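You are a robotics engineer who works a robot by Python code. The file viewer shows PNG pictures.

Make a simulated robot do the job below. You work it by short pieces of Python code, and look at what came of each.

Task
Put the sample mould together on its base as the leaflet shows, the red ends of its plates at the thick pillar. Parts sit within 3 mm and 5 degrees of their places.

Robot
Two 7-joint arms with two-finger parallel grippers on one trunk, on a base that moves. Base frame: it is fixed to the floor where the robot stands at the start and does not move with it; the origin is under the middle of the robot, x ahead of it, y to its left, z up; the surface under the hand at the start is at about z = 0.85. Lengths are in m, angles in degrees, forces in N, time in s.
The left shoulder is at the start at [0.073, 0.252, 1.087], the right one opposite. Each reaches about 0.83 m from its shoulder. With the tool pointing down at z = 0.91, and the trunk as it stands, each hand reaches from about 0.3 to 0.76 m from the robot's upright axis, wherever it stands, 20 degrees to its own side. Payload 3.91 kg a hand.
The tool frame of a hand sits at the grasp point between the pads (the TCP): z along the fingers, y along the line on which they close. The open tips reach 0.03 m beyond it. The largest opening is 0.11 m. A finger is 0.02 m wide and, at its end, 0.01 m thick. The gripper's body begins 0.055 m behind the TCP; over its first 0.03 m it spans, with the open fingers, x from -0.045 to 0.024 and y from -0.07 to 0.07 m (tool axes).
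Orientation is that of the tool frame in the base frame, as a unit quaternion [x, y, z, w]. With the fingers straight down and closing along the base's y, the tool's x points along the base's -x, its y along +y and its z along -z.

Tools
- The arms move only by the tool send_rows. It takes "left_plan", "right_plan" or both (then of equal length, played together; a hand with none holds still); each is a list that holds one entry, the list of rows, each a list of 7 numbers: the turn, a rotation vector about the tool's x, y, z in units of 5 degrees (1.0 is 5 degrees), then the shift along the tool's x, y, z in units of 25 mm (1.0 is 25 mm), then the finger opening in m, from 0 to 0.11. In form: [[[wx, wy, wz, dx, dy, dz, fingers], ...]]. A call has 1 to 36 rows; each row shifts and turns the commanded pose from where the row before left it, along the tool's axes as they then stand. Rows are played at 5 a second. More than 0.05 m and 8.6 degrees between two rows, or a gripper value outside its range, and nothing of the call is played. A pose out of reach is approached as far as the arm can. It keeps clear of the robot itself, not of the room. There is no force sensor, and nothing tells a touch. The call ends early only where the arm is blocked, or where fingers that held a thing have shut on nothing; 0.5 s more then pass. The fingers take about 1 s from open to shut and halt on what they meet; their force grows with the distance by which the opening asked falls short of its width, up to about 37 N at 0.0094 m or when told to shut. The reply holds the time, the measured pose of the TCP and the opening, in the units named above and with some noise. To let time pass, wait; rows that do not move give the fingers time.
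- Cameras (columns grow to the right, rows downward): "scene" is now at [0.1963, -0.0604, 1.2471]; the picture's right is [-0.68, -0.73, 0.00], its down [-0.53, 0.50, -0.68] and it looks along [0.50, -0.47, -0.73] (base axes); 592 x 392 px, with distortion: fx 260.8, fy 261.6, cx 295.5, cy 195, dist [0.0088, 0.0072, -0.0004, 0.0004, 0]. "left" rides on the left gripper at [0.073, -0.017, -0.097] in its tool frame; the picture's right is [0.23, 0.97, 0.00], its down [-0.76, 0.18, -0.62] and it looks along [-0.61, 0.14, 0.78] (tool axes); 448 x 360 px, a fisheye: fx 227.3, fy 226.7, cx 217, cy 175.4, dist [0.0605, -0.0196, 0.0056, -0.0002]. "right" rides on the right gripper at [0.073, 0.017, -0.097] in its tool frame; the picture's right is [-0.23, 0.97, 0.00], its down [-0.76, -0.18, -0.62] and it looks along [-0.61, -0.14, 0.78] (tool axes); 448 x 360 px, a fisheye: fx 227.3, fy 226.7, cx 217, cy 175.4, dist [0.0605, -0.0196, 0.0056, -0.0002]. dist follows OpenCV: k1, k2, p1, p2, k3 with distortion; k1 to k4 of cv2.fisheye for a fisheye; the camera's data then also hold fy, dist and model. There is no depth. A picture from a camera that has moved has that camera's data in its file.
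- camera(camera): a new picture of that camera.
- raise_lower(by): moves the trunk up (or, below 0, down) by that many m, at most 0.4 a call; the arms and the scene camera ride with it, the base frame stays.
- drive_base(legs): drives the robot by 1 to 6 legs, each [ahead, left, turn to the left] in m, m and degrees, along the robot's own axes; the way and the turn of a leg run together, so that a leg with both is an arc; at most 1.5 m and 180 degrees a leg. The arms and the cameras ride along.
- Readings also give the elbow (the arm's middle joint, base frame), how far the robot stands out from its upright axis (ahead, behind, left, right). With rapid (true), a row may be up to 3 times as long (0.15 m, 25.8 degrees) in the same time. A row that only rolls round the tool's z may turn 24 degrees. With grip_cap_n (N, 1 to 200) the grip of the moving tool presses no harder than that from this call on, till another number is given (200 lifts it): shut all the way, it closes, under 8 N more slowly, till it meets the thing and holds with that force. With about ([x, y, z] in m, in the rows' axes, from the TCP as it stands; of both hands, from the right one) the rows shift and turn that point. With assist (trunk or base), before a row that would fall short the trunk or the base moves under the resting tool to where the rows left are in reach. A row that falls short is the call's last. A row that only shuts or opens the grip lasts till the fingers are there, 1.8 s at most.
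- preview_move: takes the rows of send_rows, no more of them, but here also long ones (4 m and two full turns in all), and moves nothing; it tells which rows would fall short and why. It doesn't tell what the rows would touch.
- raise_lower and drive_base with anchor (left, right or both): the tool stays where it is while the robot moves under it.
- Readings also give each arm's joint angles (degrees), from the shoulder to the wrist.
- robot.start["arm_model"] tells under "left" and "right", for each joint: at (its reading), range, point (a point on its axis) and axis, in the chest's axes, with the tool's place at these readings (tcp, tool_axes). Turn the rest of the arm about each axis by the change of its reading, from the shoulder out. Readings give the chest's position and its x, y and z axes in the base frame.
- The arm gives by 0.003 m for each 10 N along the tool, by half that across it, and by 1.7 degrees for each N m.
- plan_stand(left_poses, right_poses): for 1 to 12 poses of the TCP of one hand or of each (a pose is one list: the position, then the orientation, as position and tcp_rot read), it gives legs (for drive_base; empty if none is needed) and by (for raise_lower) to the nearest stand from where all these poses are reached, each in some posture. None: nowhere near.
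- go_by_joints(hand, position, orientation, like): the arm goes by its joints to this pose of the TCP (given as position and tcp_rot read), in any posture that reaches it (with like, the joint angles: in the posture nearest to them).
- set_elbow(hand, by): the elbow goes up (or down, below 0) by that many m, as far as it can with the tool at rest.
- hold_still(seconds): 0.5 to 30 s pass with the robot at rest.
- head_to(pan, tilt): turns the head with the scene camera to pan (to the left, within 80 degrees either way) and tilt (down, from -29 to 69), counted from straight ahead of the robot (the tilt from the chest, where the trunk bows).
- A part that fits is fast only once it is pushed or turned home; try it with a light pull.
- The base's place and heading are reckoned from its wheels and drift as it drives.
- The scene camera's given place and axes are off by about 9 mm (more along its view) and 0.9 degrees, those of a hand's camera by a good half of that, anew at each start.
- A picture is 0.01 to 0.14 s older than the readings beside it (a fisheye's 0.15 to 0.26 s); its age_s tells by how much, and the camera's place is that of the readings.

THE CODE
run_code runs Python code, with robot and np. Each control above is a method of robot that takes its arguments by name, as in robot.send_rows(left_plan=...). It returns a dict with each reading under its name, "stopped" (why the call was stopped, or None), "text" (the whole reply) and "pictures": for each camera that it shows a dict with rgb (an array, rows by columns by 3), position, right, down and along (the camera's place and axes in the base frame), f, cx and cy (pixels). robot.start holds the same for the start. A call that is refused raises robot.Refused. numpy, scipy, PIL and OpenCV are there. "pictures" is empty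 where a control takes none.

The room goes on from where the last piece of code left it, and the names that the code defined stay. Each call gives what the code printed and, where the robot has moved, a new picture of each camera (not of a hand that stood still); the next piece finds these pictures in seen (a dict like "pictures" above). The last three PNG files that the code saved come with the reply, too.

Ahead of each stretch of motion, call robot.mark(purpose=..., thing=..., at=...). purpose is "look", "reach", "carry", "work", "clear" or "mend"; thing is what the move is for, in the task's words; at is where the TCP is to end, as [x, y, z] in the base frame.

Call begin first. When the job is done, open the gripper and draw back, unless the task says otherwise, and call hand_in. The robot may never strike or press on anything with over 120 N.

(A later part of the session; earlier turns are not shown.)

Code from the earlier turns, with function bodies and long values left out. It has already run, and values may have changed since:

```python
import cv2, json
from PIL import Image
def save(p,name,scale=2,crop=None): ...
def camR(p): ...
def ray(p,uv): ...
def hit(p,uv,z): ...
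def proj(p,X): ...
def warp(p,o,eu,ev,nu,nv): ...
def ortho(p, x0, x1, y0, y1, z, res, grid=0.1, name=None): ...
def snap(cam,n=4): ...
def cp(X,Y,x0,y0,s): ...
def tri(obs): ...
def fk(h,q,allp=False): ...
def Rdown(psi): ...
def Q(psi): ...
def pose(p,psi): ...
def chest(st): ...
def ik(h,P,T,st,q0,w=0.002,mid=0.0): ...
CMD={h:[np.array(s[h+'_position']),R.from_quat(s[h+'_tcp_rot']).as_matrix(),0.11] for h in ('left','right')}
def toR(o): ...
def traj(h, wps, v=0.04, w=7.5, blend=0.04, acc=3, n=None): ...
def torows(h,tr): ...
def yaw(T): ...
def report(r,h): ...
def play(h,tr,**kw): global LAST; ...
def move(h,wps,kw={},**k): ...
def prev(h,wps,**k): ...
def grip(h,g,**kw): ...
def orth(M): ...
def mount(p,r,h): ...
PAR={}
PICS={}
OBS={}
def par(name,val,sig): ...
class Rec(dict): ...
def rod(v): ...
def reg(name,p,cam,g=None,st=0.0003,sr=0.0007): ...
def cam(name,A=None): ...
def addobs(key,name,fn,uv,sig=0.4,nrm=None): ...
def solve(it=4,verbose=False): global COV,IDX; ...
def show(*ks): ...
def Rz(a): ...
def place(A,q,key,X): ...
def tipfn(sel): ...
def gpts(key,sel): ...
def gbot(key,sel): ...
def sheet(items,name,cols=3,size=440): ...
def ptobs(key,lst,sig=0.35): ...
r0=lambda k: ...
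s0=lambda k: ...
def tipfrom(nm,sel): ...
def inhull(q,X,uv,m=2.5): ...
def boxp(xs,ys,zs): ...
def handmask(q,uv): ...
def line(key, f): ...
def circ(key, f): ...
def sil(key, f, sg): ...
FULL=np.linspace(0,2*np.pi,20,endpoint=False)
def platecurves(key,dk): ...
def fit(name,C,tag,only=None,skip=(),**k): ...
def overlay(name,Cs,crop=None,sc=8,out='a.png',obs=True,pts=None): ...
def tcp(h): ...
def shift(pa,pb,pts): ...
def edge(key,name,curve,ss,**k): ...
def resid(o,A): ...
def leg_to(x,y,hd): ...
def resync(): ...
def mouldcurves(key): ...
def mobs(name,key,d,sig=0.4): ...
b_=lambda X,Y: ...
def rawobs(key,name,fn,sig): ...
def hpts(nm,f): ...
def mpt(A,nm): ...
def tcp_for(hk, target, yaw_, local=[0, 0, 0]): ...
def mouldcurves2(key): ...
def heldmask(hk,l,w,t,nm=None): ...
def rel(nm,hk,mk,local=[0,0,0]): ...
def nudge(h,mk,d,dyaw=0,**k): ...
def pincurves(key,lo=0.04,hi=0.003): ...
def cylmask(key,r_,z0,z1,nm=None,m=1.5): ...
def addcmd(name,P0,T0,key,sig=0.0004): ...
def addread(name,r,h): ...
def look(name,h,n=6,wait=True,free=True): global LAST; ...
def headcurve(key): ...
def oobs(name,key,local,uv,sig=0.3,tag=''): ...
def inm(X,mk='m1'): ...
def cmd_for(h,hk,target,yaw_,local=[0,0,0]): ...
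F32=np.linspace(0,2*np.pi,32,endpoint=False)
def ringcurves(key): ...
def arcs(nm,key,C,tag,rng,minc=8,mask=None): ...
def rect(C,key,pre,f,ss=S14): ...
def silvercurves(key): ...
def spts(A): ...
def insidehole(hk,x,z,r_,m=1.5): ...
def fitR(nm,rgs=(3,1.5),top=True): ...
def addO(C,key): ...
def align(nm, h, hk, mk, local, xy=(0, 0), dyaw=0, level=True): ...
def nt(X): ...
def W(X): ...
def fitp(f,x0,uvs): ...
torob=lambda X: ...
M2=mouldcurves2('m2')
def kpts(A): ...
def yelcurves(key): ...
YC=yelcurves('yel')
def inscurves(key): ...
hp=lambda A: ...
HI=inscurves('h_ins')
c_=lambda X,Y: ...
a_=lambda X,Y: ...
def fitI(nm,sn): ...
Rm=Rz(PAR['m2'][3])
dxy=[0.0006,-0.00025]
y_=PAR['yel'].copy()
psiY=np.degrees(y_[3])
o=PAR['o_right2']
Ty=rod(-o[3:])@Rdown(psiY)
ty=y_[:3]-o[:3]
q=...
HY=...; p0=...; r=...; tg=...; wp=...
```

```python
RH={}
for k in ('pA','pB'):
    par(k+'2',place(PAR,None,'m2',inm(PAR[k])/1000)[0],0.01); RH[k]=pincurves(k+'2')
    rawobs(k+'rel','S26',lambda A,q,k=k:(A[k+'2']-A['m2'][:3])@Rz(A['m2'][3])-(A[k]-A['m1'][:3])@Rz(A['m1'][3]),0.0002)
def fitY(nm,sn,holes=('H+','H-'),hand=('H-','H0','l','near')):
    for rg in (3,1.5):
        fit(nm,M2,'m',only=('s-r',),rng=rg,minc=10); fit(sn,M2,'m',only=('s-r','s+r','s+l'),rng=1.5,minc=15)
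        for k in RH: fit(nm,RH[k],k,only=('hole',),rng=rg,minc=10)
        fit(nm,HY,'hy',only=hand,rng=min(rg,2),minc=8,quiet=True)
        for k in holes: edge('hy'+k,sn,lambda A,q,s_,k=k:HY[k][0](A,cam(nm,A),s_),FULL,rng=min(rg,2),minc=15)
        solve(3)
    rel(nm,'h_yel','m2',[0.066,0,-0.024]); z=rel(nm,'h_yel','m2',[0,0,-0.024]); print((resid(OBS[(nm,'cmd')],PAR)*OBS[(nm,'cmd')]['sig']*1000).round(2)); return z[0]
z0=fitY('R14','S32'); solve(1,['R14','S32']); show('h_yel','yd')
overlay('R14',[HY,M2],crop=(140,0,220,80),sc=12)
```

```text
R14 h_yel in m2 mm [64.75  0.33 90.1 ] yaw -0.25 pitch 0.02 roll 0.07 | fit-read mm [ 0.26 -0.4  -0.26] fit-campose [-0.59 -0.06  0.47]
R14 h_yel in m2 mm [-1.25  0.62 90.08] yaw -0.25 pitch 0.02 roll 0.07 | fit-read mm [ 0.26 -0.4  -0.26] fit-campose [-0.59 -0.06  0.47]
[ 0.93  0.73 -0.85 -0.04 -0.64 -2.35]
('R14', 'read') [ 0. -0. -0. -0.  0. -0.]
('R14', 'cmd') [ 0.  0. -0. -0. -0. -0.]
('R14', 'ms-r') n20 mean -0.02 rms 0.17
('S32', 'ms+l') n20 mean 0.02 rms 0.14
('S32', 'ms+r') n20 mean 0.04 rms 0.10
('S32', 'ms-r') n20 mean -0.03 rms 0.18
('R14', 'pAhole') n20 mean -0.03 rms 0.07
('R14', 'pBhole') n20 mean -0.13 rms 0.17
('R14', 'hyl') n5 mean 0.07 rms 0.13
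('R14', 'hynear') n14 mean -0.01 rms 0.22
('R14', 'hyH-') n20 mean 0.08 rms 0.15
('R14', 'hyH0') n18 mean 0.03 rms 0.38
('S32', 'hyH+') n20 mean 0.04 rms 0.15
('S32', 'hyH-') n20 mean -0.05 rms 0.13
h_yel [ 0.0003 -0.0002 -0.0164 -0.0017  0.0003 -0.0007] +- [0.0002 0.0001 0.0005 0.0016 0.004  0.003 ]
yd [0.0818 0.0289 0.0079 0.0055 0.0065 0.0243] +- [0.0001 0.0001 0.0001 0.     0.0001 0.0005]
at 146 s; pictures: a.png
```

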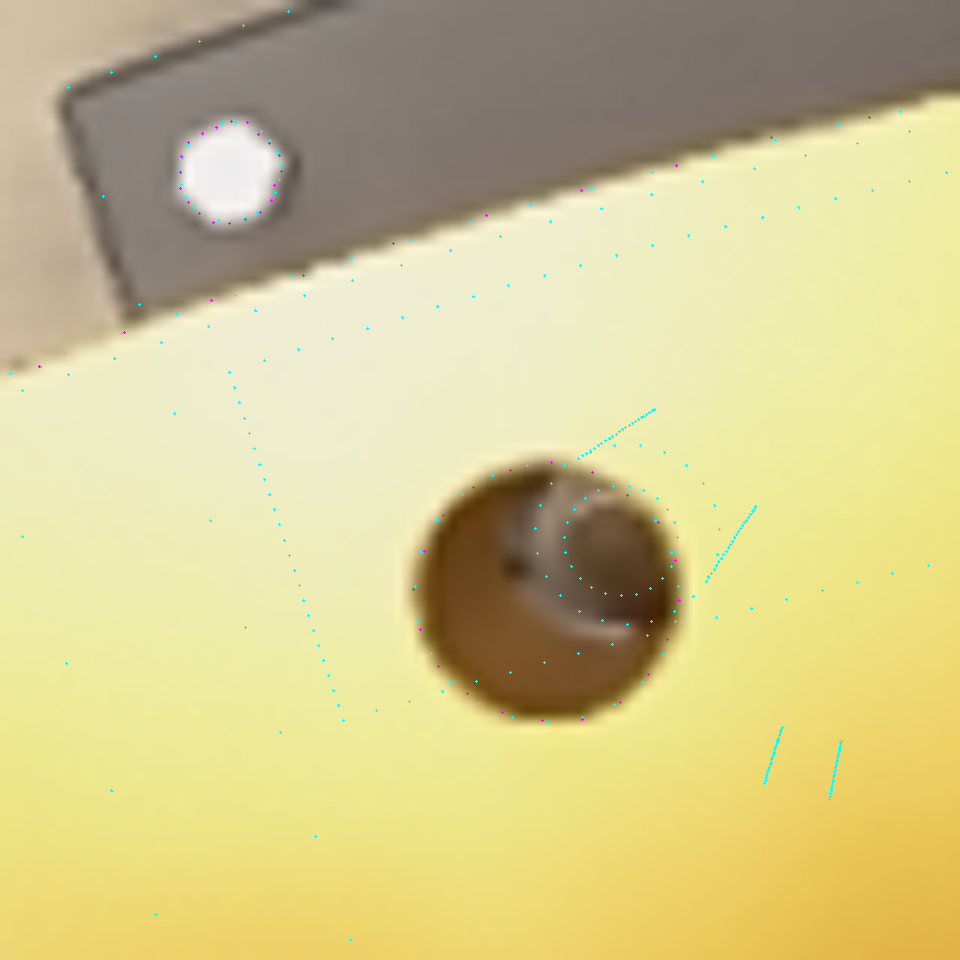

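```python
P1,T1=align('R14','right','h_yel','m2',[0,0,-0.024],level=False)
r=move('right',[(P1-[0,0,0.002],T1,None),(P1-[0,0,z0[2]-0.071],None,None)],v=0.003)
look('R15','right',free=False); look('S33','scene',wait=False)
z0=fitY('R15','S33')
overlay('R15',[HY,M2],crop=(110,0,290,215),sc=5); save(PICS['S33'],'b.png',7,(100,190,300,345))
```

```text
correction mm [-1.06 -0.91  0.  ] deg [0.   0.   0.25]
right t 147.8 stop None pos [0.4484, -0.4764, 0.9721] err mm [ 1.9  0.2 -2.6] rot err [ 0.07 -0.07  0.05] psi -112.7 grip 0.0578
   q [132.2, 13.2, -89.8, 100.5, -78.5, 90.7, 3.1] elbow [0.3188, -0.7565, 1.1522] base [0.0243, -0.356, -17.1] chest [0.0782, -0.3698, 1.0969]
R15 read [ 0.4484 -0.4764  0.9721] minus cmd [ 1.9  0.2 -2.6] grip 0.0578
R15 h_yel in m2 mm [66.61  0.14 71.41] yaw 0.28 pitch -0.05 roll 0.05 | fit-read mm [-0.24 -0.35  1.11] fit-campose [-1.23  1.09 -0.03]
R15 h_yel in m2 mm [ 0.61 -0.18 71.47] yaw 0.28 pitch -0.05 roll 0.05 | fit-read mm [-0.24 -0.35  1.11] fit-campose [-1.23  1.09 -0.03]
[ 0.55  0.19 -0.44  0.41 -0.29  0.79]
at 148 s; pictures: scene, right, a.png, b.png
```

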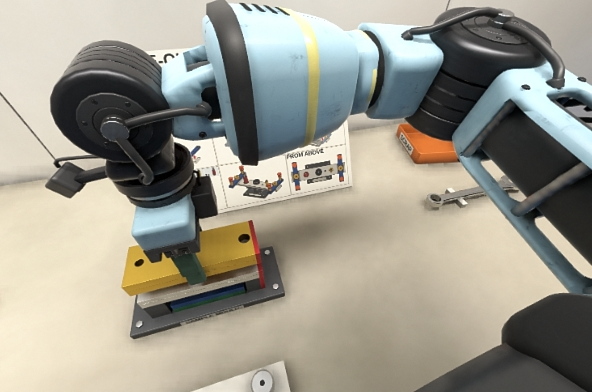

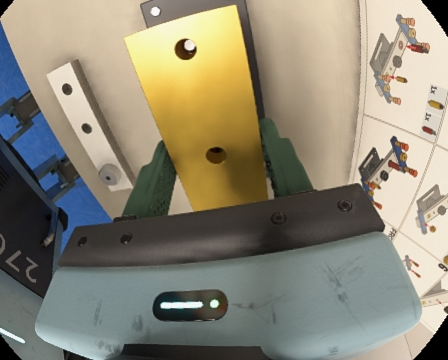

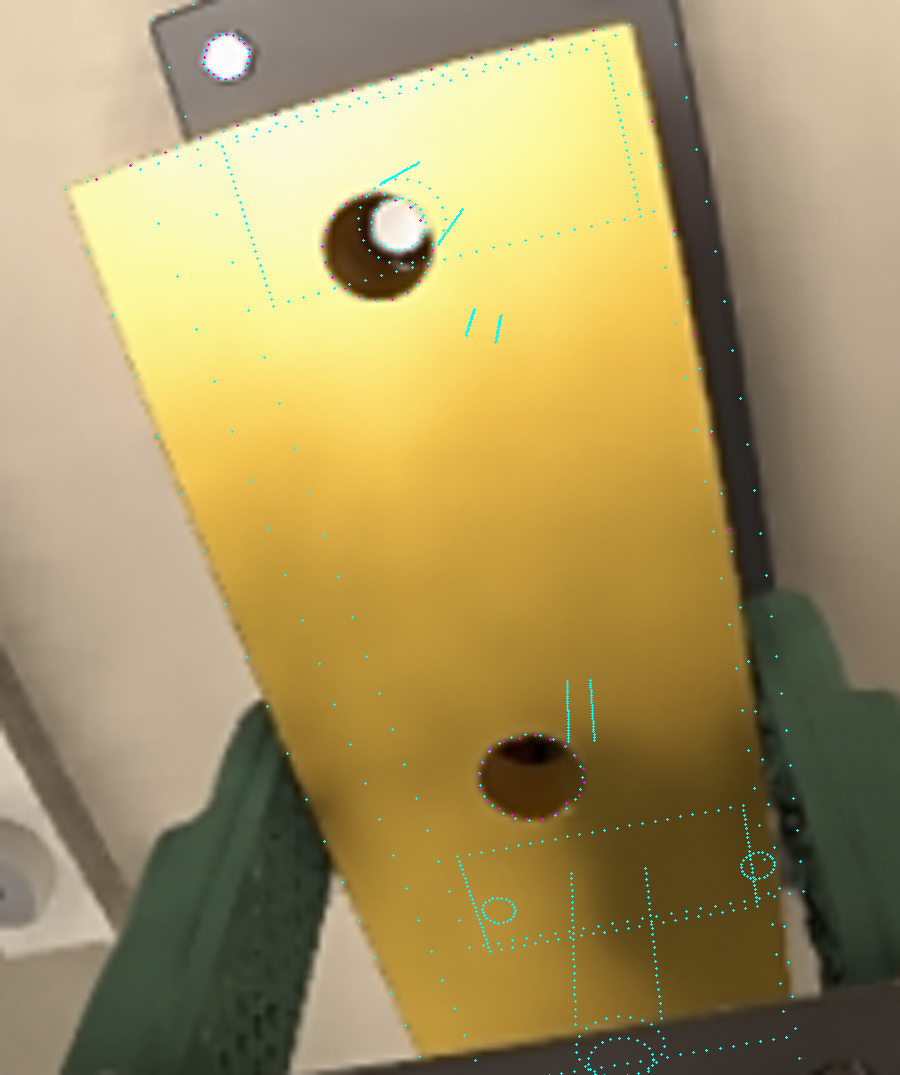

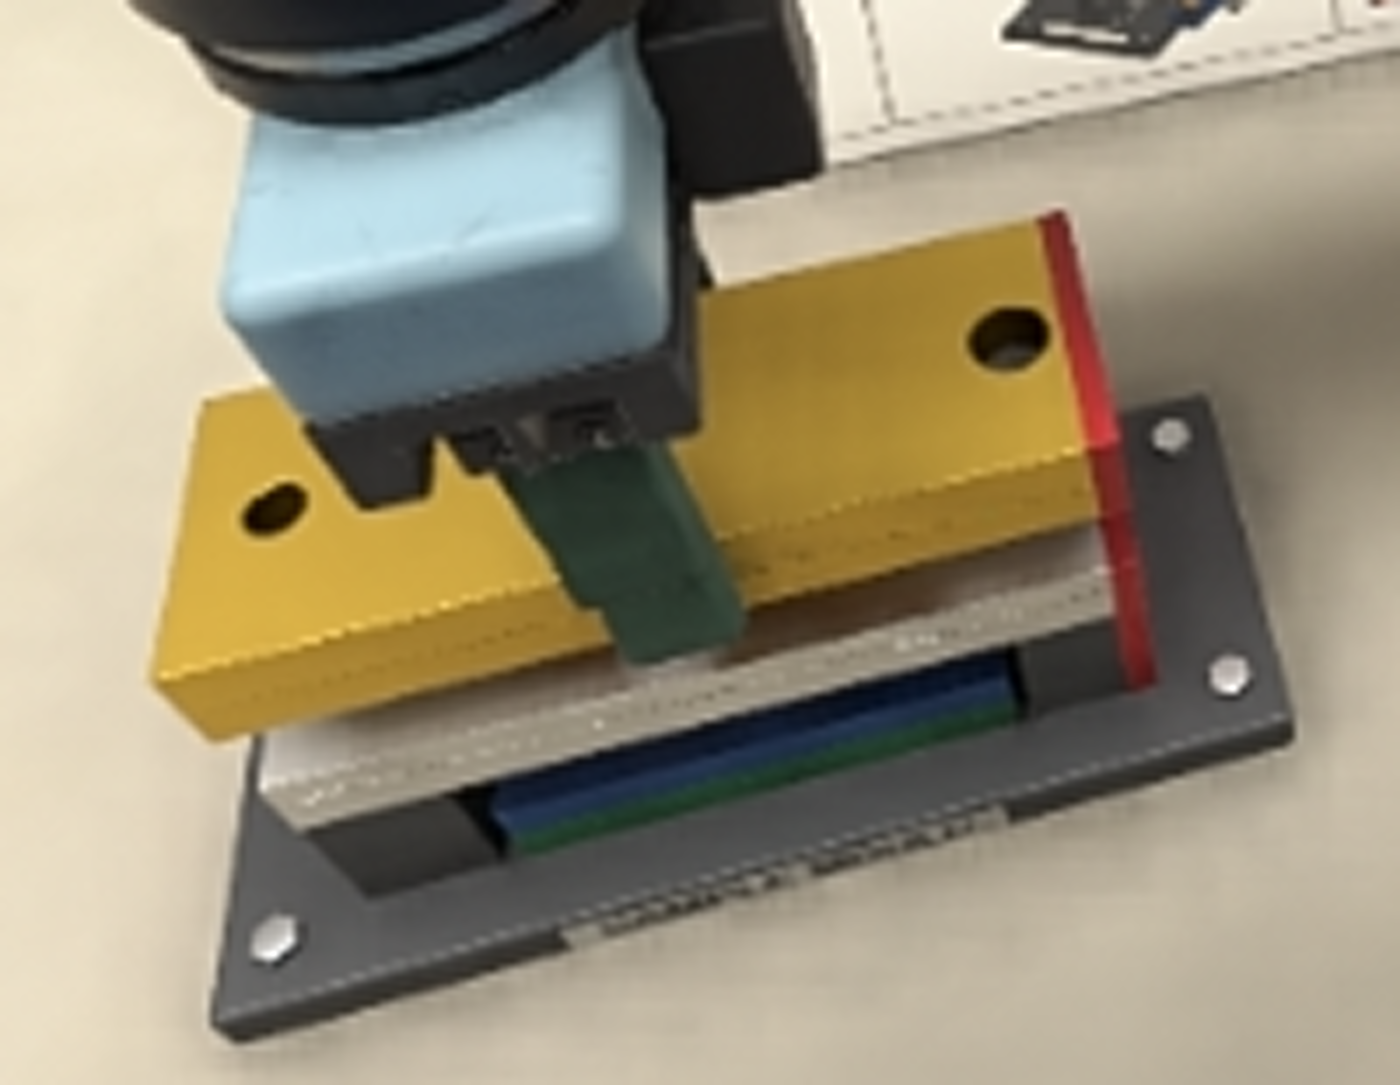

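```python
p0=CMD['right'][0].copy(); dxy=[-0.0003,0.0001]
r=move('right',[(p0+Rm@(dxy+[-0.005]),Rz(-0.003)@CMD['right'][1],None),(p0+Rm@(dxy+[-(z0[2]-0.051)]),None,None)],v=0.0035)
look('R16','right',free=False); look('S34','scene',wait=False)
z0=fitY('R16','S34',holes=(),hand=('H0','l','near'))
overlay('R16',[HY,M2],crop=(110,0,290,215),sc=5); save(PICS['S34'],'b.png',7,(100,190,300,345))
cv1=sheet([(PICS['R4'],330,3,10),(PICS['R6'],364,8,10),(PICS['S34'],238,344,10),(PICS['R15'],86,150,10),(PICS['L20'],25,133,10),(PICS['S21'],310,196,10)],'c.png',3,480)
```

```text
right t 150.1 stop None pos [0.4484, -0.477, 0.9529] err mm [ 1.7 -0.6 -1.3] rot err [-0.02 -0.13  0.22] psi -112.7 grip 0.0578
   q [130.5, 13.2, -91.1, 101.1, -80.4, 89.3, 3.4] elbow [0.3218, -0.7585, 1.1427] base [0.0243, -0.356, -17.1] chest [0.0782, -0.3697, 1.0969]
R16 read [ 0.4484 -0.477   0.9529] minus cmd [ 1.7 -0.6 -1.3] grip 0.0578
R16 h_yel in m2 mm [66.57  0.06 51.94] yaw 0.30 pitch -0.05 roll -0.01 | fit-read mm [-0.24  0.25  0.76] fit-campose [-0.34  0.38  0.08]
R16 h_yel in m2 mm [ 0.57 -0.28 52.  ] yaw 0.30 pitch -0.05 roll -0.01 | fit-read mm [-0.24  0.25  0.76] fit-campose [-0.34  0.38  0.08]
[ 0.33 -0.02  0.49  0.55  0.7   3.65]
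at 151 s; pictures: scene, right, a.png, b.png, c.png
```

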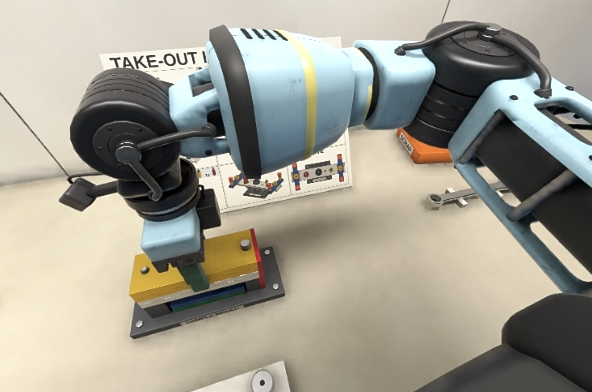

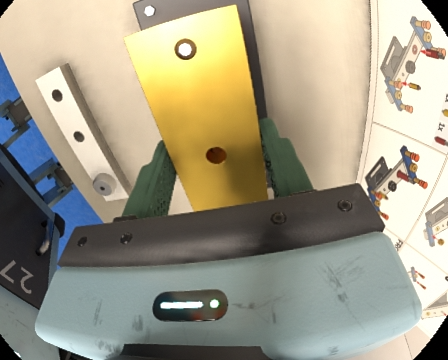

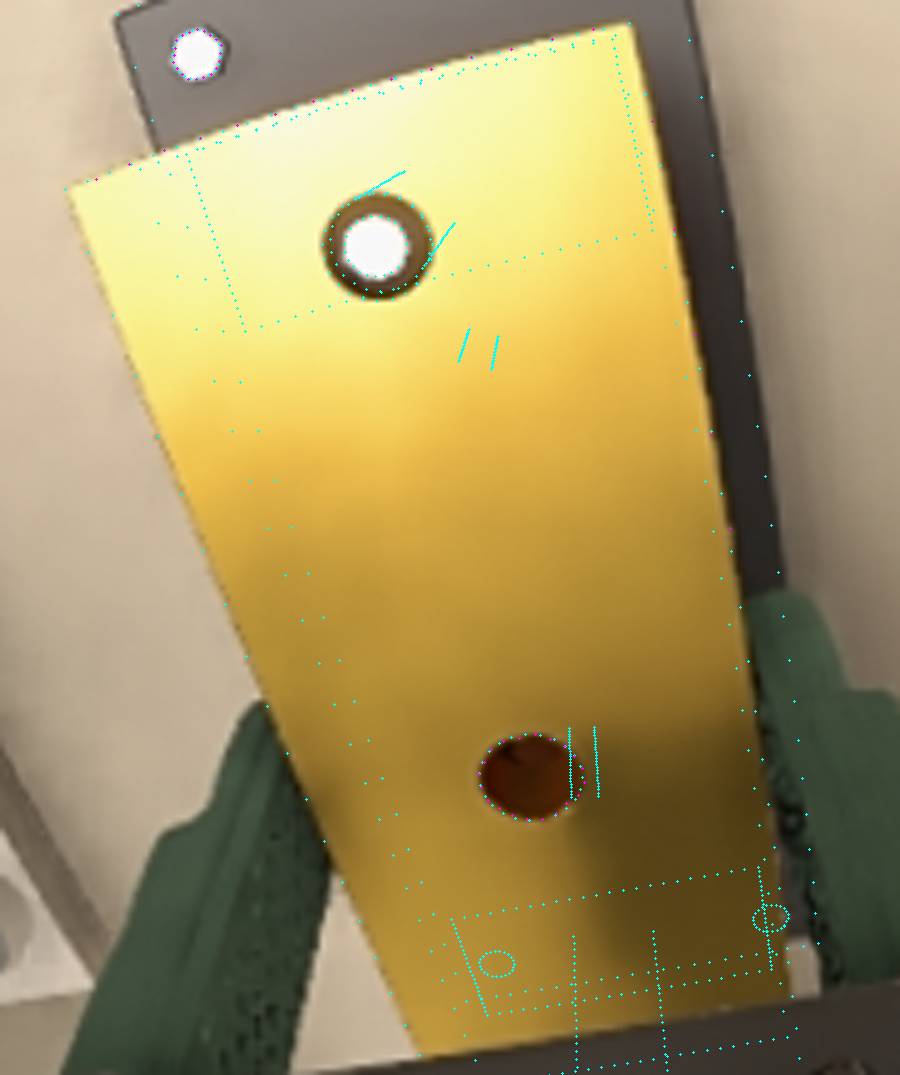

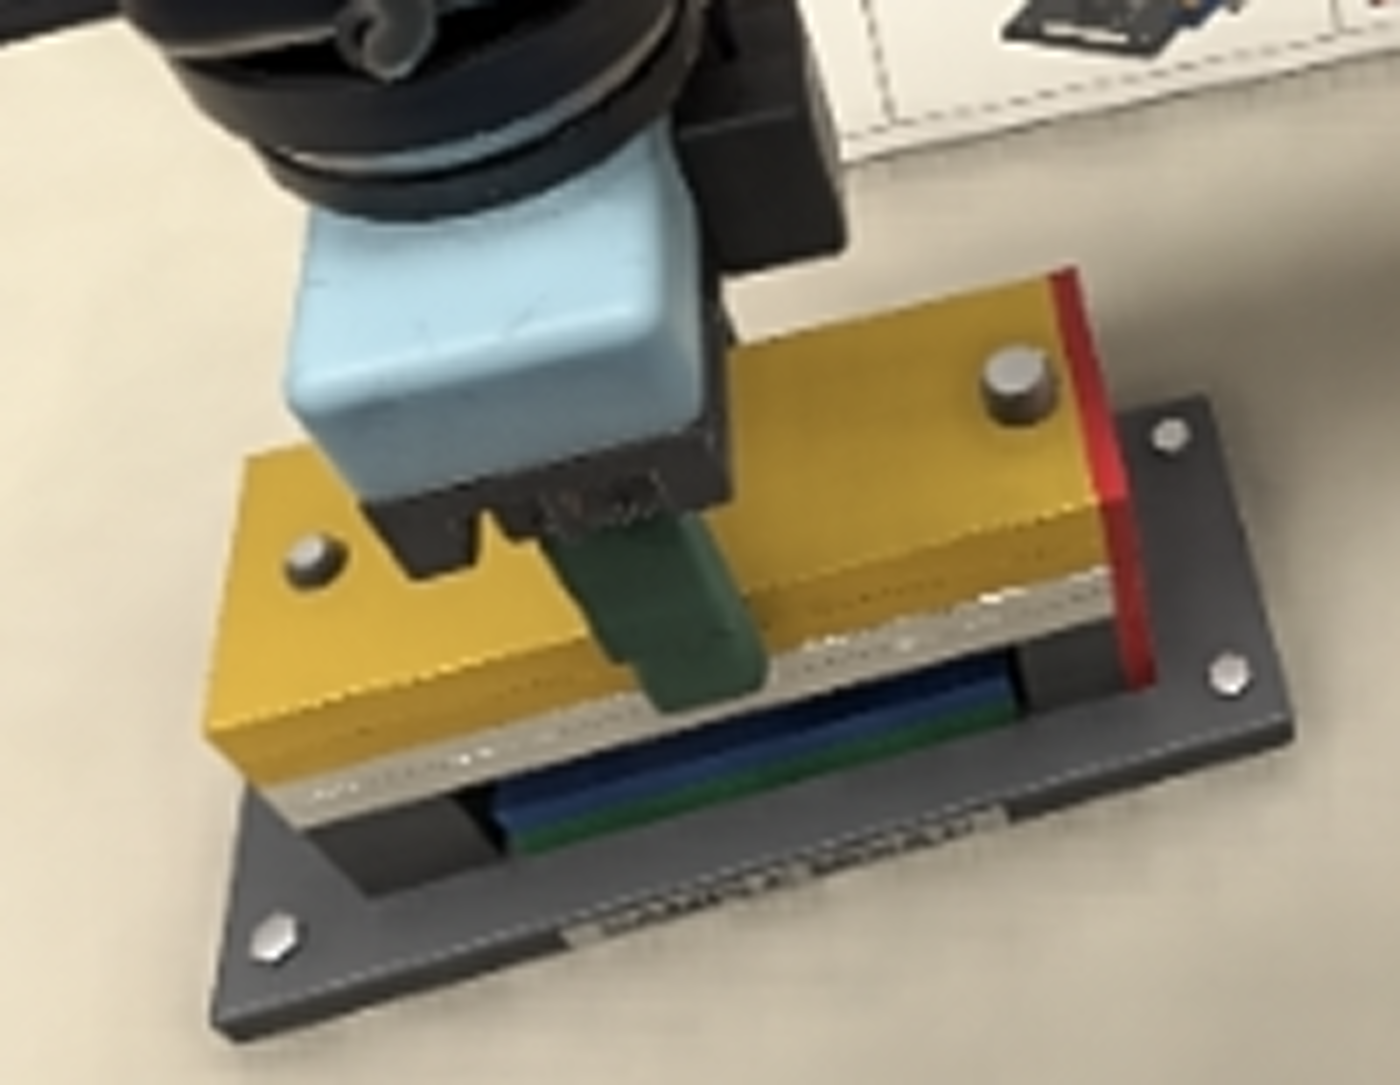

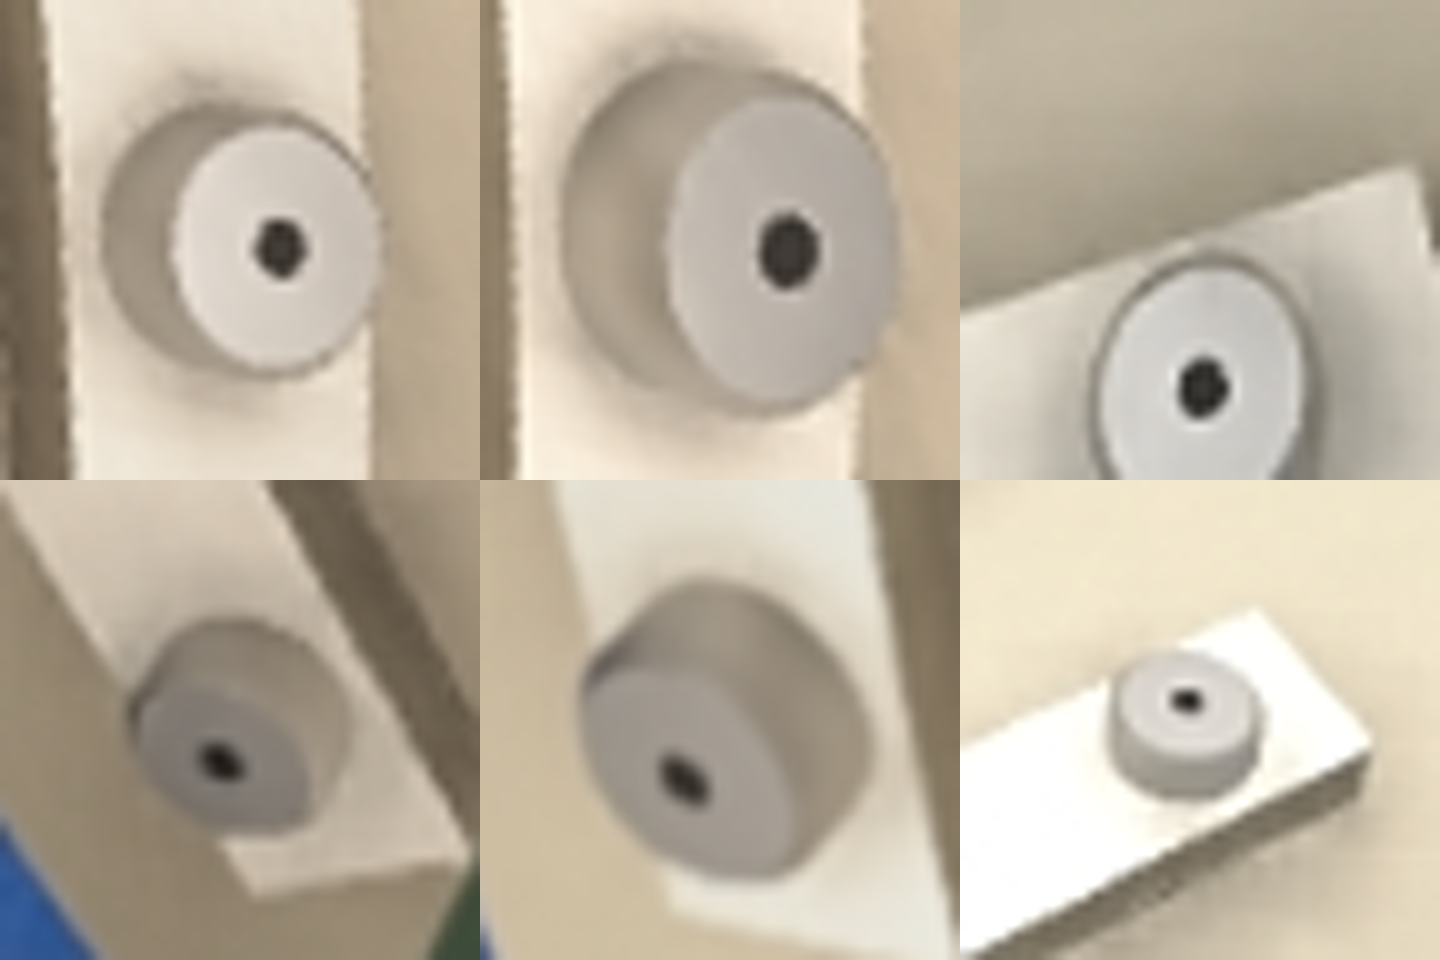

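```python
ims=[]
for nm,k in [('R4','bush1'),('R6','bush1'),('L20','bush1'),('S21','bush1'),('R15','bush2'),('R16','bush2'),('S34','bush2'),('R14','bush2')]:
    q=cam(nm); uv=proj(q,PAR[k][:3])[0]; print(nm,uv.round(1),np.linalg.norm(q['position']-PAR[k][:3]).round(3))
    x,y=int(uv[0]),int(uv[1]); im=np.zeros((70,70,3),np.uint8)
    big=np.pad(q['rgb'],((100,100),(100,100),(0,0)))
    if -60<x<q['rgb'].shape[1]+60 and -60<y<q['rgb'].shape[0]+60: im=big[y+100-30:y+100+40,x+100-35:x+100+35]
    ims.append(cv2.resize(im,None,fx=5,fy=5,interpolation=cv2.INTER_CUBIC))
Image.fromarray(np.vstack([np.hstack(ims[:4]),np.hstack(ims[4:])])).save('a.png')
save(PICS['S34'],'b.png',2); save(PICS['R16'],'c.png',2)
```

```text
R4 [357.6  27.5] 0.256
R6 [394.6  32.9] 0.208
L20 [ 44.9 162.8] 0.23
S21 [332.3 217.9] 0.471
R15 [107.8 178. ] 0.294
R16 [102.1 188.4] 0.281
S34 [261.8 382.4] 0.382
R14 [113.8 170.9] 0.308
at 151 s; pictures: a.png, b.png, c.png
```

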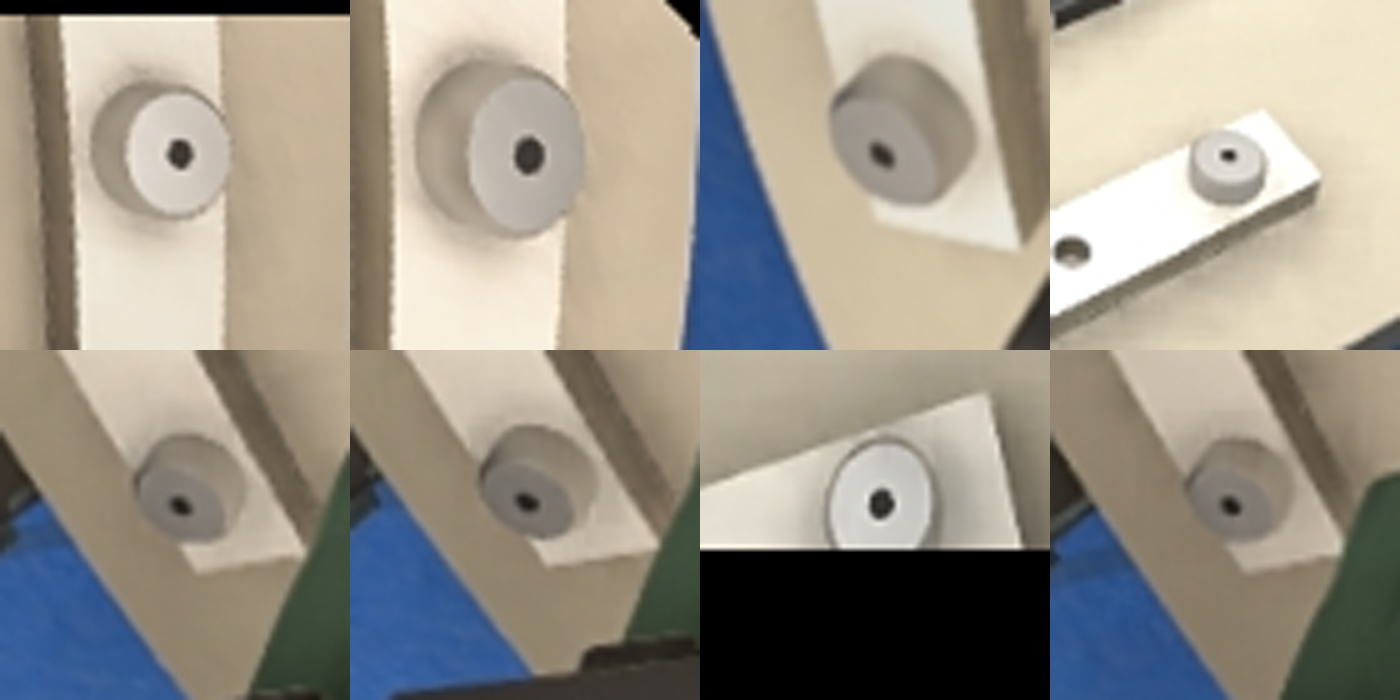

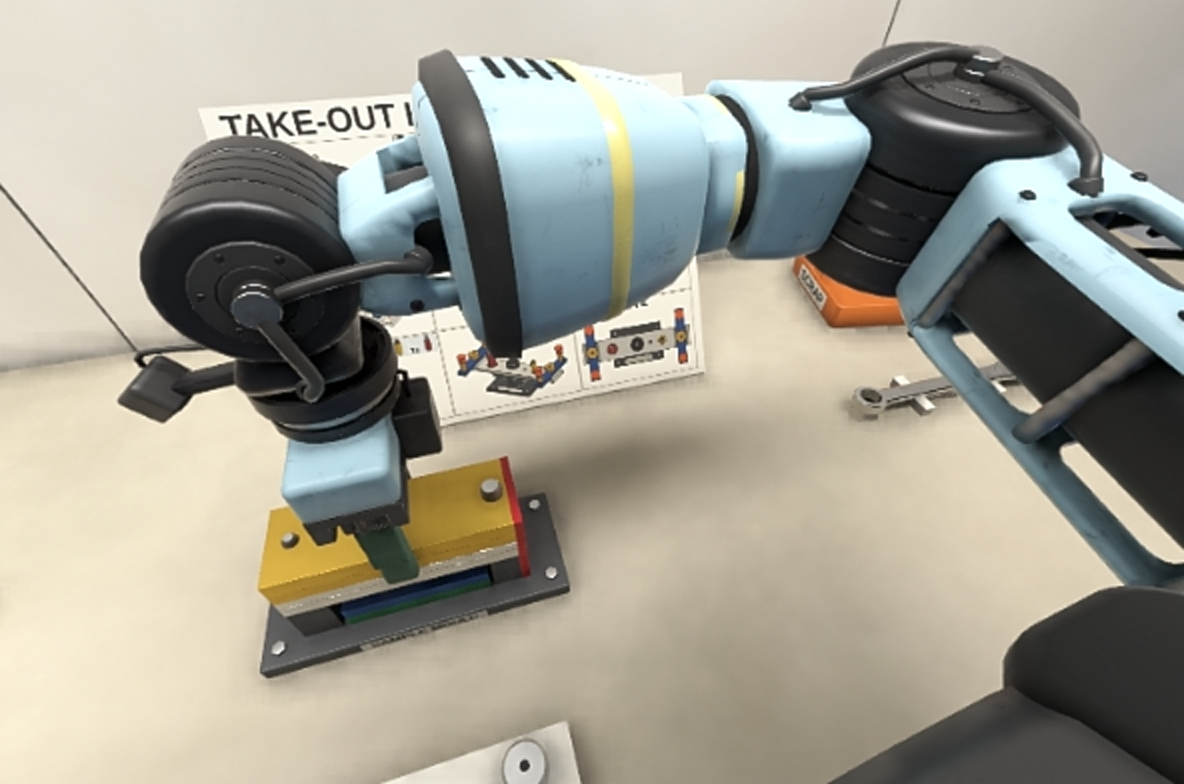

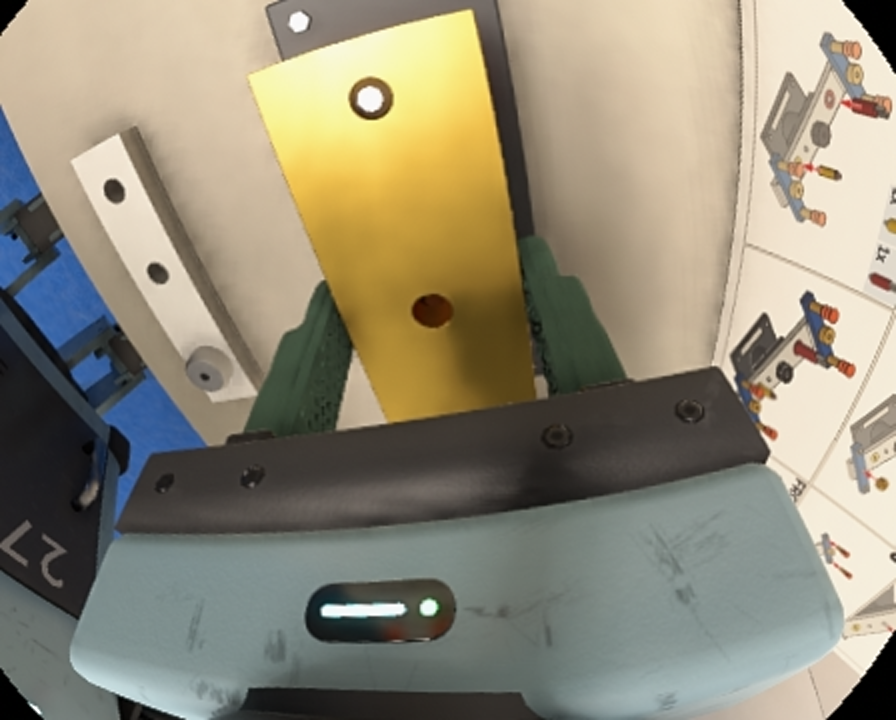

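```python
par('bd',[0.0145,0.012,0.003],[0.002,0.003,0.001])
def bushcurves(key): return {'o':(circ(key,lambda A:(0,0,0,A['bd'][0])),F32),'i':(circ(key,lambda A:(0,0,0,A['bd'][2])),FULL),'b':(circ(key,lambda A:(0,0,-A['bd'][1],A['bd'][0])),F32)}
B1=bushcurves('bush1'); B2=bushcurves('bush2')
print([k for k in OBS if 'bush' in k[1]])
for rng in (2.5,1.2):
    for nm in ['R4','R6','L20']:
        arcs(nm,'bush1',B1,'B',rng,minc=6); fit(nm,B1,'B',only=['i'],rng=1.5)
    for nm in ['R14','R15','R16']:
        arcs(nm,'bush2',B2,'B',rng,minc=6); fit(nm,B2,'B',only=['i'],rng=1.5)
    solve(3)
print(PAR['bd'],PAR['bush1'],PAR['bush2'],np.sqrt(np.diag(COV)[IDX['bush2']]))
overlay('R6',[B1],out='a.png'); overlay('R16',[B2],out='b.png')
print(PAR['o_right2'],PAR['o_left2'], [ (k,PAR[k]) for k in PAR if k.startswith('p') and not k.startswith('p_')])
```

```text
[('R0', 'bush0'), ('S0', 'bush0'), ('S2', 'bush0'), ('S5', 'bush1'), ('R1', 'bush1'), ('L6', 'bush1'), ('L8', 'bush1'), ('R4', 'bush1'), ('S23', 'bush1'), ('S26', 'bush2'), ('S26', 'bushrel')]
no edge L20 Bi
no edge L20 Bi
[0.0128 0.0133 0.003 ] [ 0.2872 -0.4622  0.8739] [ 0.2887 -0.4683  0.8746] [0.0003 0.0002 0.0005]
R6 crop (361, 4, 416, 58) 12
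R16 crop (82, 162, 125, 205) 12
[ 0.0011 -0.0004 -0.0011 -0.0013 -0.0008 -0.0004] [0. 0. 0. 0. 0. 0.] [('pinRtop', array([ 0.312 , -0.403 ,  0.9061])), ('pA', array([ 0.3319, -0.3564,  0.9057])), ('pB', array([ 0.3125, -0.4024,  0.9057])), ('pd', array([0.003 , 0.0436, 0.0069, 0.0521, 0.0061, 0.004 ])), ('pA2', array([ 0.3337, -0.3627,  0.9064])), ('pB2', array([ 0.3141, -0.4086,  0.9064]))]
at 151 s; pictures: a.png, b.png
```

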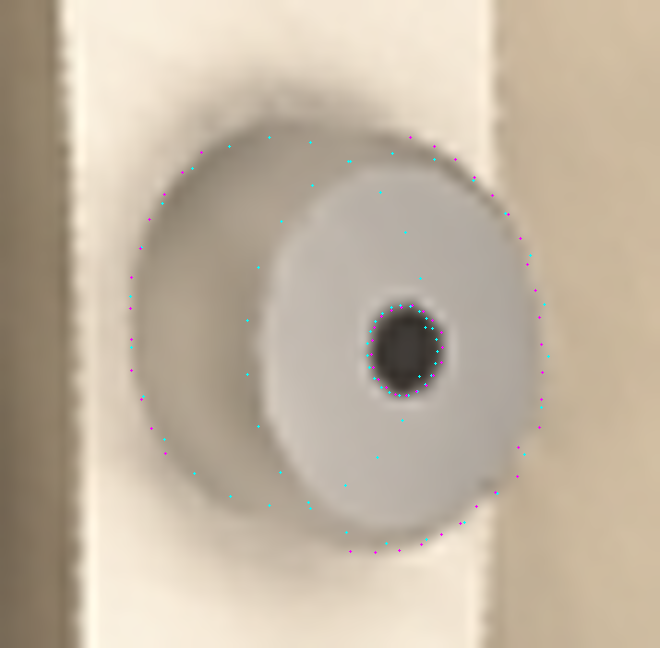

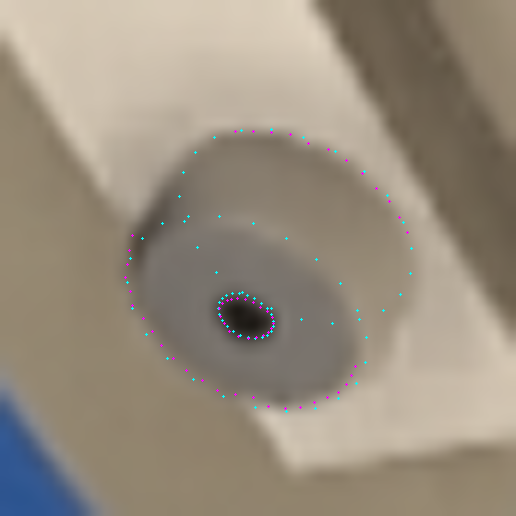

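```python
YEL=place(PAR,cam('R16'),'h_yel',[0,0,0])[0]; print('yellow top centre',YEL,inm(YEL,'m2'))
o=PAR['o_right2'][:3]
PB=PAR['bush2'][:3]-o; P0=CMD['right'][0].copy(); psi=-112.7
wp=[(P0+[0,0,0.042],None,0.072),(np.r_[PB[:2],P0[2]+0.042],psi,0.045),(PB+[0,0,0.046],psi,0.045)]
if prev('right',wp,v=0.15):
    robot.mark(purpose='clear',thing='yellow plate',at=[float(x) for x in P0+[0,0,0.042]])
    grip('right',0.072)
    robot.mark(purpose='reach',thing='sprue bush',at=[float(x) for x in PB+[0,0,0.0225]])
    move('right',wp,v=0.15)
    look('R17','right'); look('S35','scene',wait=False)
    overlay('R17',[B2],out='a.png')
```

```text
yellow top centre [ 0.4482 -0.4771  0.9378] [ 0.61  0.01 76.42]
4 every row is in reach
right t 151.2 stop None pos [0.4481, -0.478, 0.9516] err mm [ 1.4 -1.6 -2.6] rot err [-0.08 -0.03  0.06] psi -112.8 grip 0.0719
   q [130.4, 13.3, -91.2, 101.2, -80.5, 89.2, 3.6] elbow [0.3176, -0.7573, 1.1419] base [0.0242, -0.3561, -17.1] chest [0.0779, -0.3701, 1.0969]
Traceback (most recent call last):
  File "code80", line 9, in <module>
    move('right',wp,v=0.15)
    ~~~~^^^^^^^^^^^^^^^^^^^
  File "code9", line 51, in move
    def move(h,wps,kw={},**k): return play(h,traj(h,wps,**k),**kw)
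                                      ~~~~^^^^^^^^^^^^^^^^^^^^^^^^
  File "code9", line 47, in play
    r=robot.send_rows(**{h+'_plan':[torows(h,part)]},**kw)
Refused: row 2 steps farther than a row can; nothing moved
at 151 s; pictures: scene, right
```

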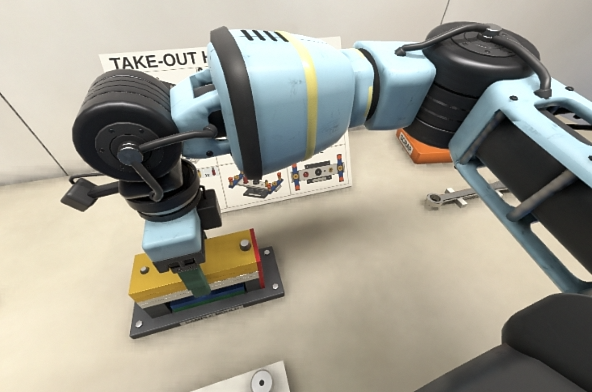

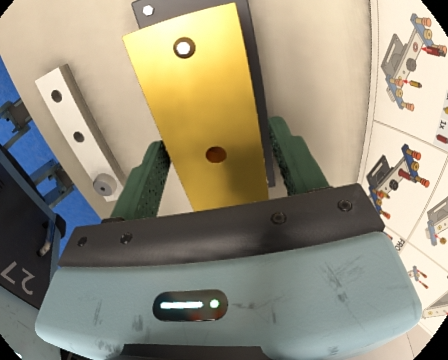

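```python
look('R17','right',wait=False)
par('yel2',np.r_[YEL,PAR['m2'][3]+0.004],[0.002,0.002,0.001,0.02])
Y2=yelcurves('yel2')
for rng in (2,1.2):
    fit('R17',Y2,'Y',rng=rng,quiet=True); arcs('R17','bush2',B2,'B',rng,minc=6); fit('R17',B2,'B',only=['i'],rng=1.5)
    for k in ('pA','pB'): fit('R17',RH[k],'RH'+k,only=['hole'],rng=rng,quiet=True)
    solve(3)
print(inm(PAR['yel2'][:3],'m2'),np.degrees(PAR['yel2'][3]-PAR['m2'][3]))
overlay('R17',[Y2,B2],crop=(20,0,300,230),sc=4,out='b.png')
if prev('right',wp,v=0.035):
    robot.mark(purpose='reach',thing='sprue bush',at=[float(x) for x in PB+[0,0,0.0225]])
    move('right',wp,v=0.035)
    look('R18','right'); look('S35','scene',wait=False)
    overlay('R18',[B2],out='a.png')
```

```text
R17 read [ 0.4481 -0.478   0.9516] minus cmd [ 1.4 -1.6 -2.6] grip 0.0719
[-0.01 -0.02 76.46] 0.400479465242594
10 every row is in reach
right t 153.7 stop None pos [0.2885, -0.468, 0.9202] err mm [ 0.9 -0.  -1.4] rot err [ 0.03  0.16 -0.14] psi -112.8 grip 0.046
   q [131.7, 16.3, -93.8, 133.6, -82.7, 82.2, 32.2] elbow [0.3094, -0.775, 1.1468] base [0.0243, -0.356, -17.1] chest [0.0779, -0.3699, 1.0971]
R18 read [ 0.2885 -0.4681  0.9203] minus cmd [ 0.9 -0.1 -1.3] grip 0.046
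R18 crop (188, 99, 243, 157) 12
at 154 s; pictures: scene, right, b.png, a.png
```

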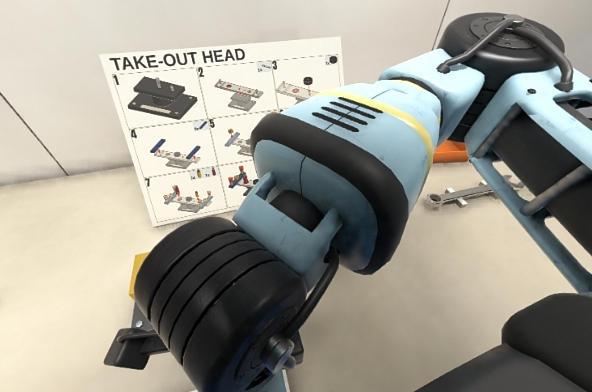

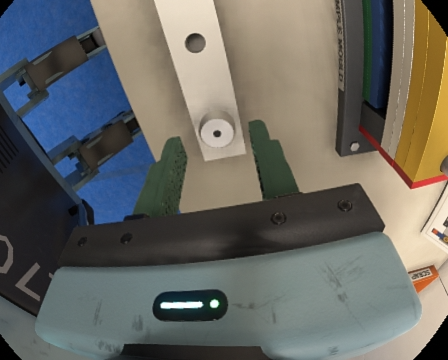

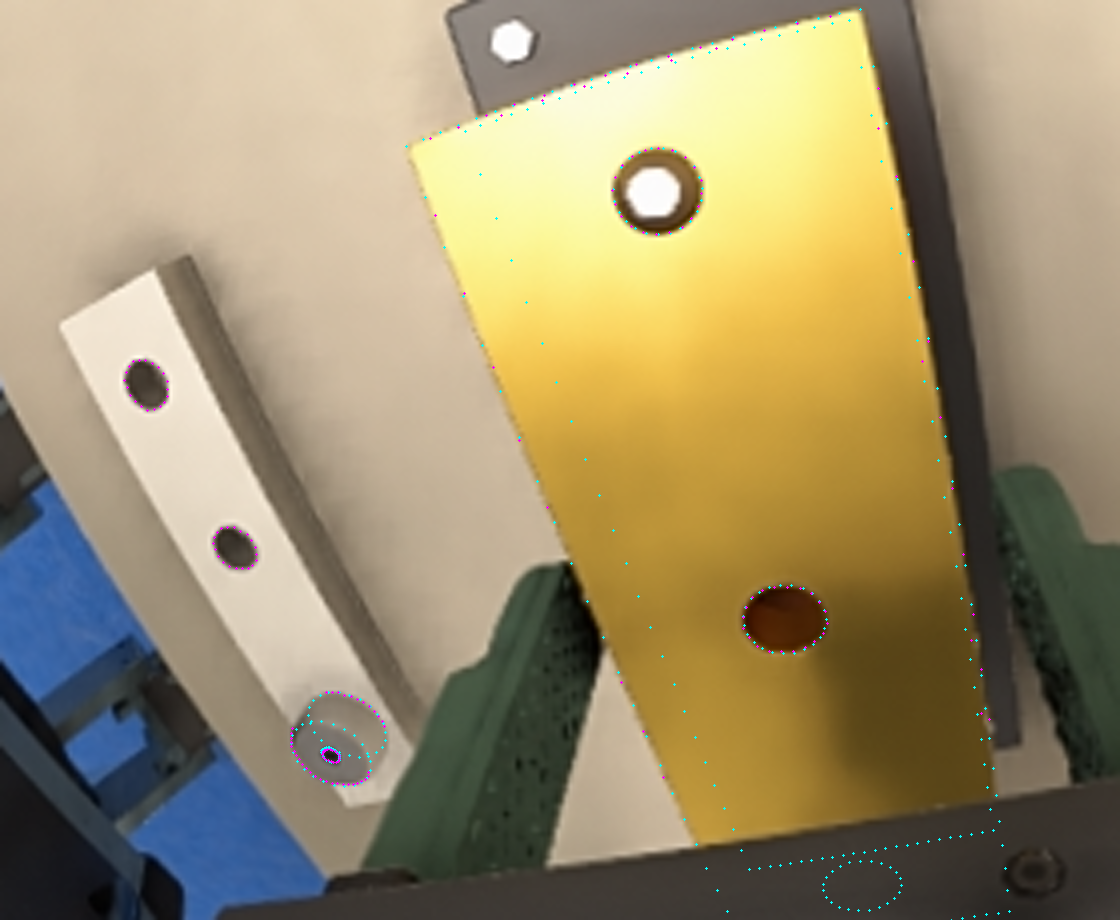

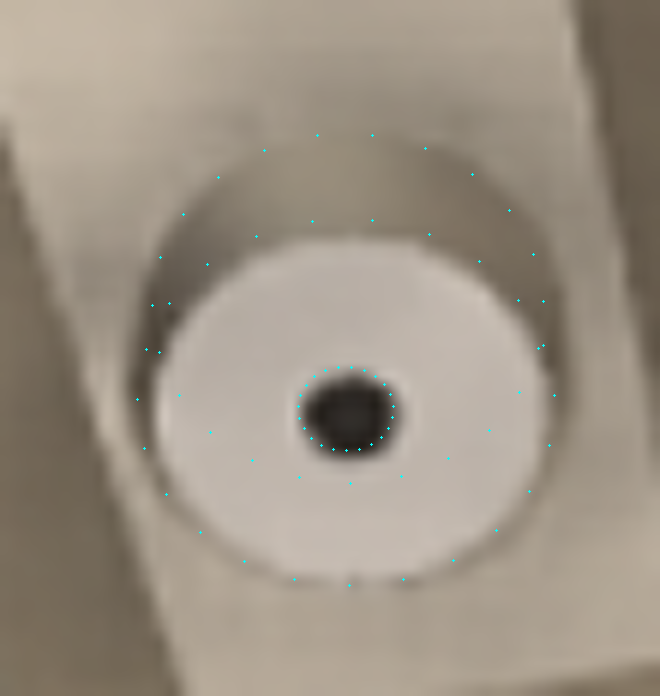

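```python
for k in [k for k in OBS if k[1] in ('Bo','Bb','Bi') and k[0] in ('R4','R6','L20','R14','R15','R16','R17') and 'bd' in OBS[k]['used']]: del OBS[k]
par('bd',[0.0138,0.012,0.003,0.012],[0.002,0.003,0.001,0.001])
def bushcurves(key): 
    f=lambda A:(0,0,-0.003,-A['bd'][1],A['bd'][0])
    return {'o':(circ(key,lambda A:(0,0,0,A['bd'][3])),F32),'i':(circ(key,lambda A:(0,0,0,A['bd'][2])),FULL),'b':(circ(key,lambda A:(0,0,-A['bd'][1],A['bd'][0])),F32),'s+':(sil(key,f,1),np.linspace(0.1,0.9,6)),'s-':(sil(key,f,-1),np.linspace(0.1,0.9,6))}
B1=bushcurves('bush1'); B2=bushcurves('bush2')
def bfit(nm,key,C,rng,tag='Bu',bottom=True,mask=None):
    q=cam(nm); X=place(PAR,q,key,[[0,0,0],[1,0,0],[0,1,0]]); v=q['position']-X[0]; a=np.arctan2(v@(X[2]-X[0]),v@(X[1]-X[0]))
    edge(tag+'o',nm,C['o'][0],a+np.linspace(-1.7,1.7,20),rng=rng,minc=6,quiet=True,mask=mask)
    if bottom: edge(tag+'b',nm,C['b'][0],a+np.linspace(-1.2,1.2,12),rng=rng,minc=6,quiet=True,mask=mask)
    fit(nm,C,tag,only=['i'],rng=rng,quiet=True); fit(nm,C,tag,only=['s+','s-'],rng=min(rng,1.2),minc=6,quiet=True,mask=mask)
print([k for k in OBS if 'bd' in OBS[k]['used']])
for rng in (1.6,1.0):
    for nm in ['R4','R6']: bfit(nm,'bush1',B1,rng)
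    for nm in ['R15','R17','R18']: bfit(nm,'bush2',B2,rng)
    fit('R18',RH['pB'],'RHpB',only=['hole'],rng=rng,quiet=True)
    solve(3)
solve(1,['R18'])
print(PAR['bd'],PAR['bush2'],np.sqrt(np.diag(COV)[IDX['bush2']]))
q=cam('R18'); print('bush in tool mm',((PAR['bush2']-q['P'])@q['T']*1000).round(2))
overlay('R18',[B2],out='a.png'); overlay('R18',[Y2,M2],crop=(280,0,448,220),sc=5,out='b.png')
```

```text
[]
('R18', 'read') [ 0.  0.  0. -0. -0.  0.]
('R18', 'cmd') [-0.  0. -0.  0.  0. -0.]
('R18', 'Buo') n20 mean 0.02 rms 0.17
('R18', 'Bub') n11 mean -0.04 rms 0.24
('R18', 'Bui') n20 mean 0.01 rms 0.13
('R18', 'Bus+') n6 mean -0.22 rms 0.26
('R18', 'Bus-') n6 mean 0.07 rms 0.19
('R18', 'RHpBhole') n20 mean 0.05 rms 0.13
[0.0139 0.0122 0.003  0.012 ] [ 0.2886 -0.4686  0.8748] [0.0002 0.0002 0.0004]
bush in tool mm [-0.49  0.26 45.71]
R18 crop (188, 99, 245, 157) 12
at 154 s; pictures: a.png, b.png
```

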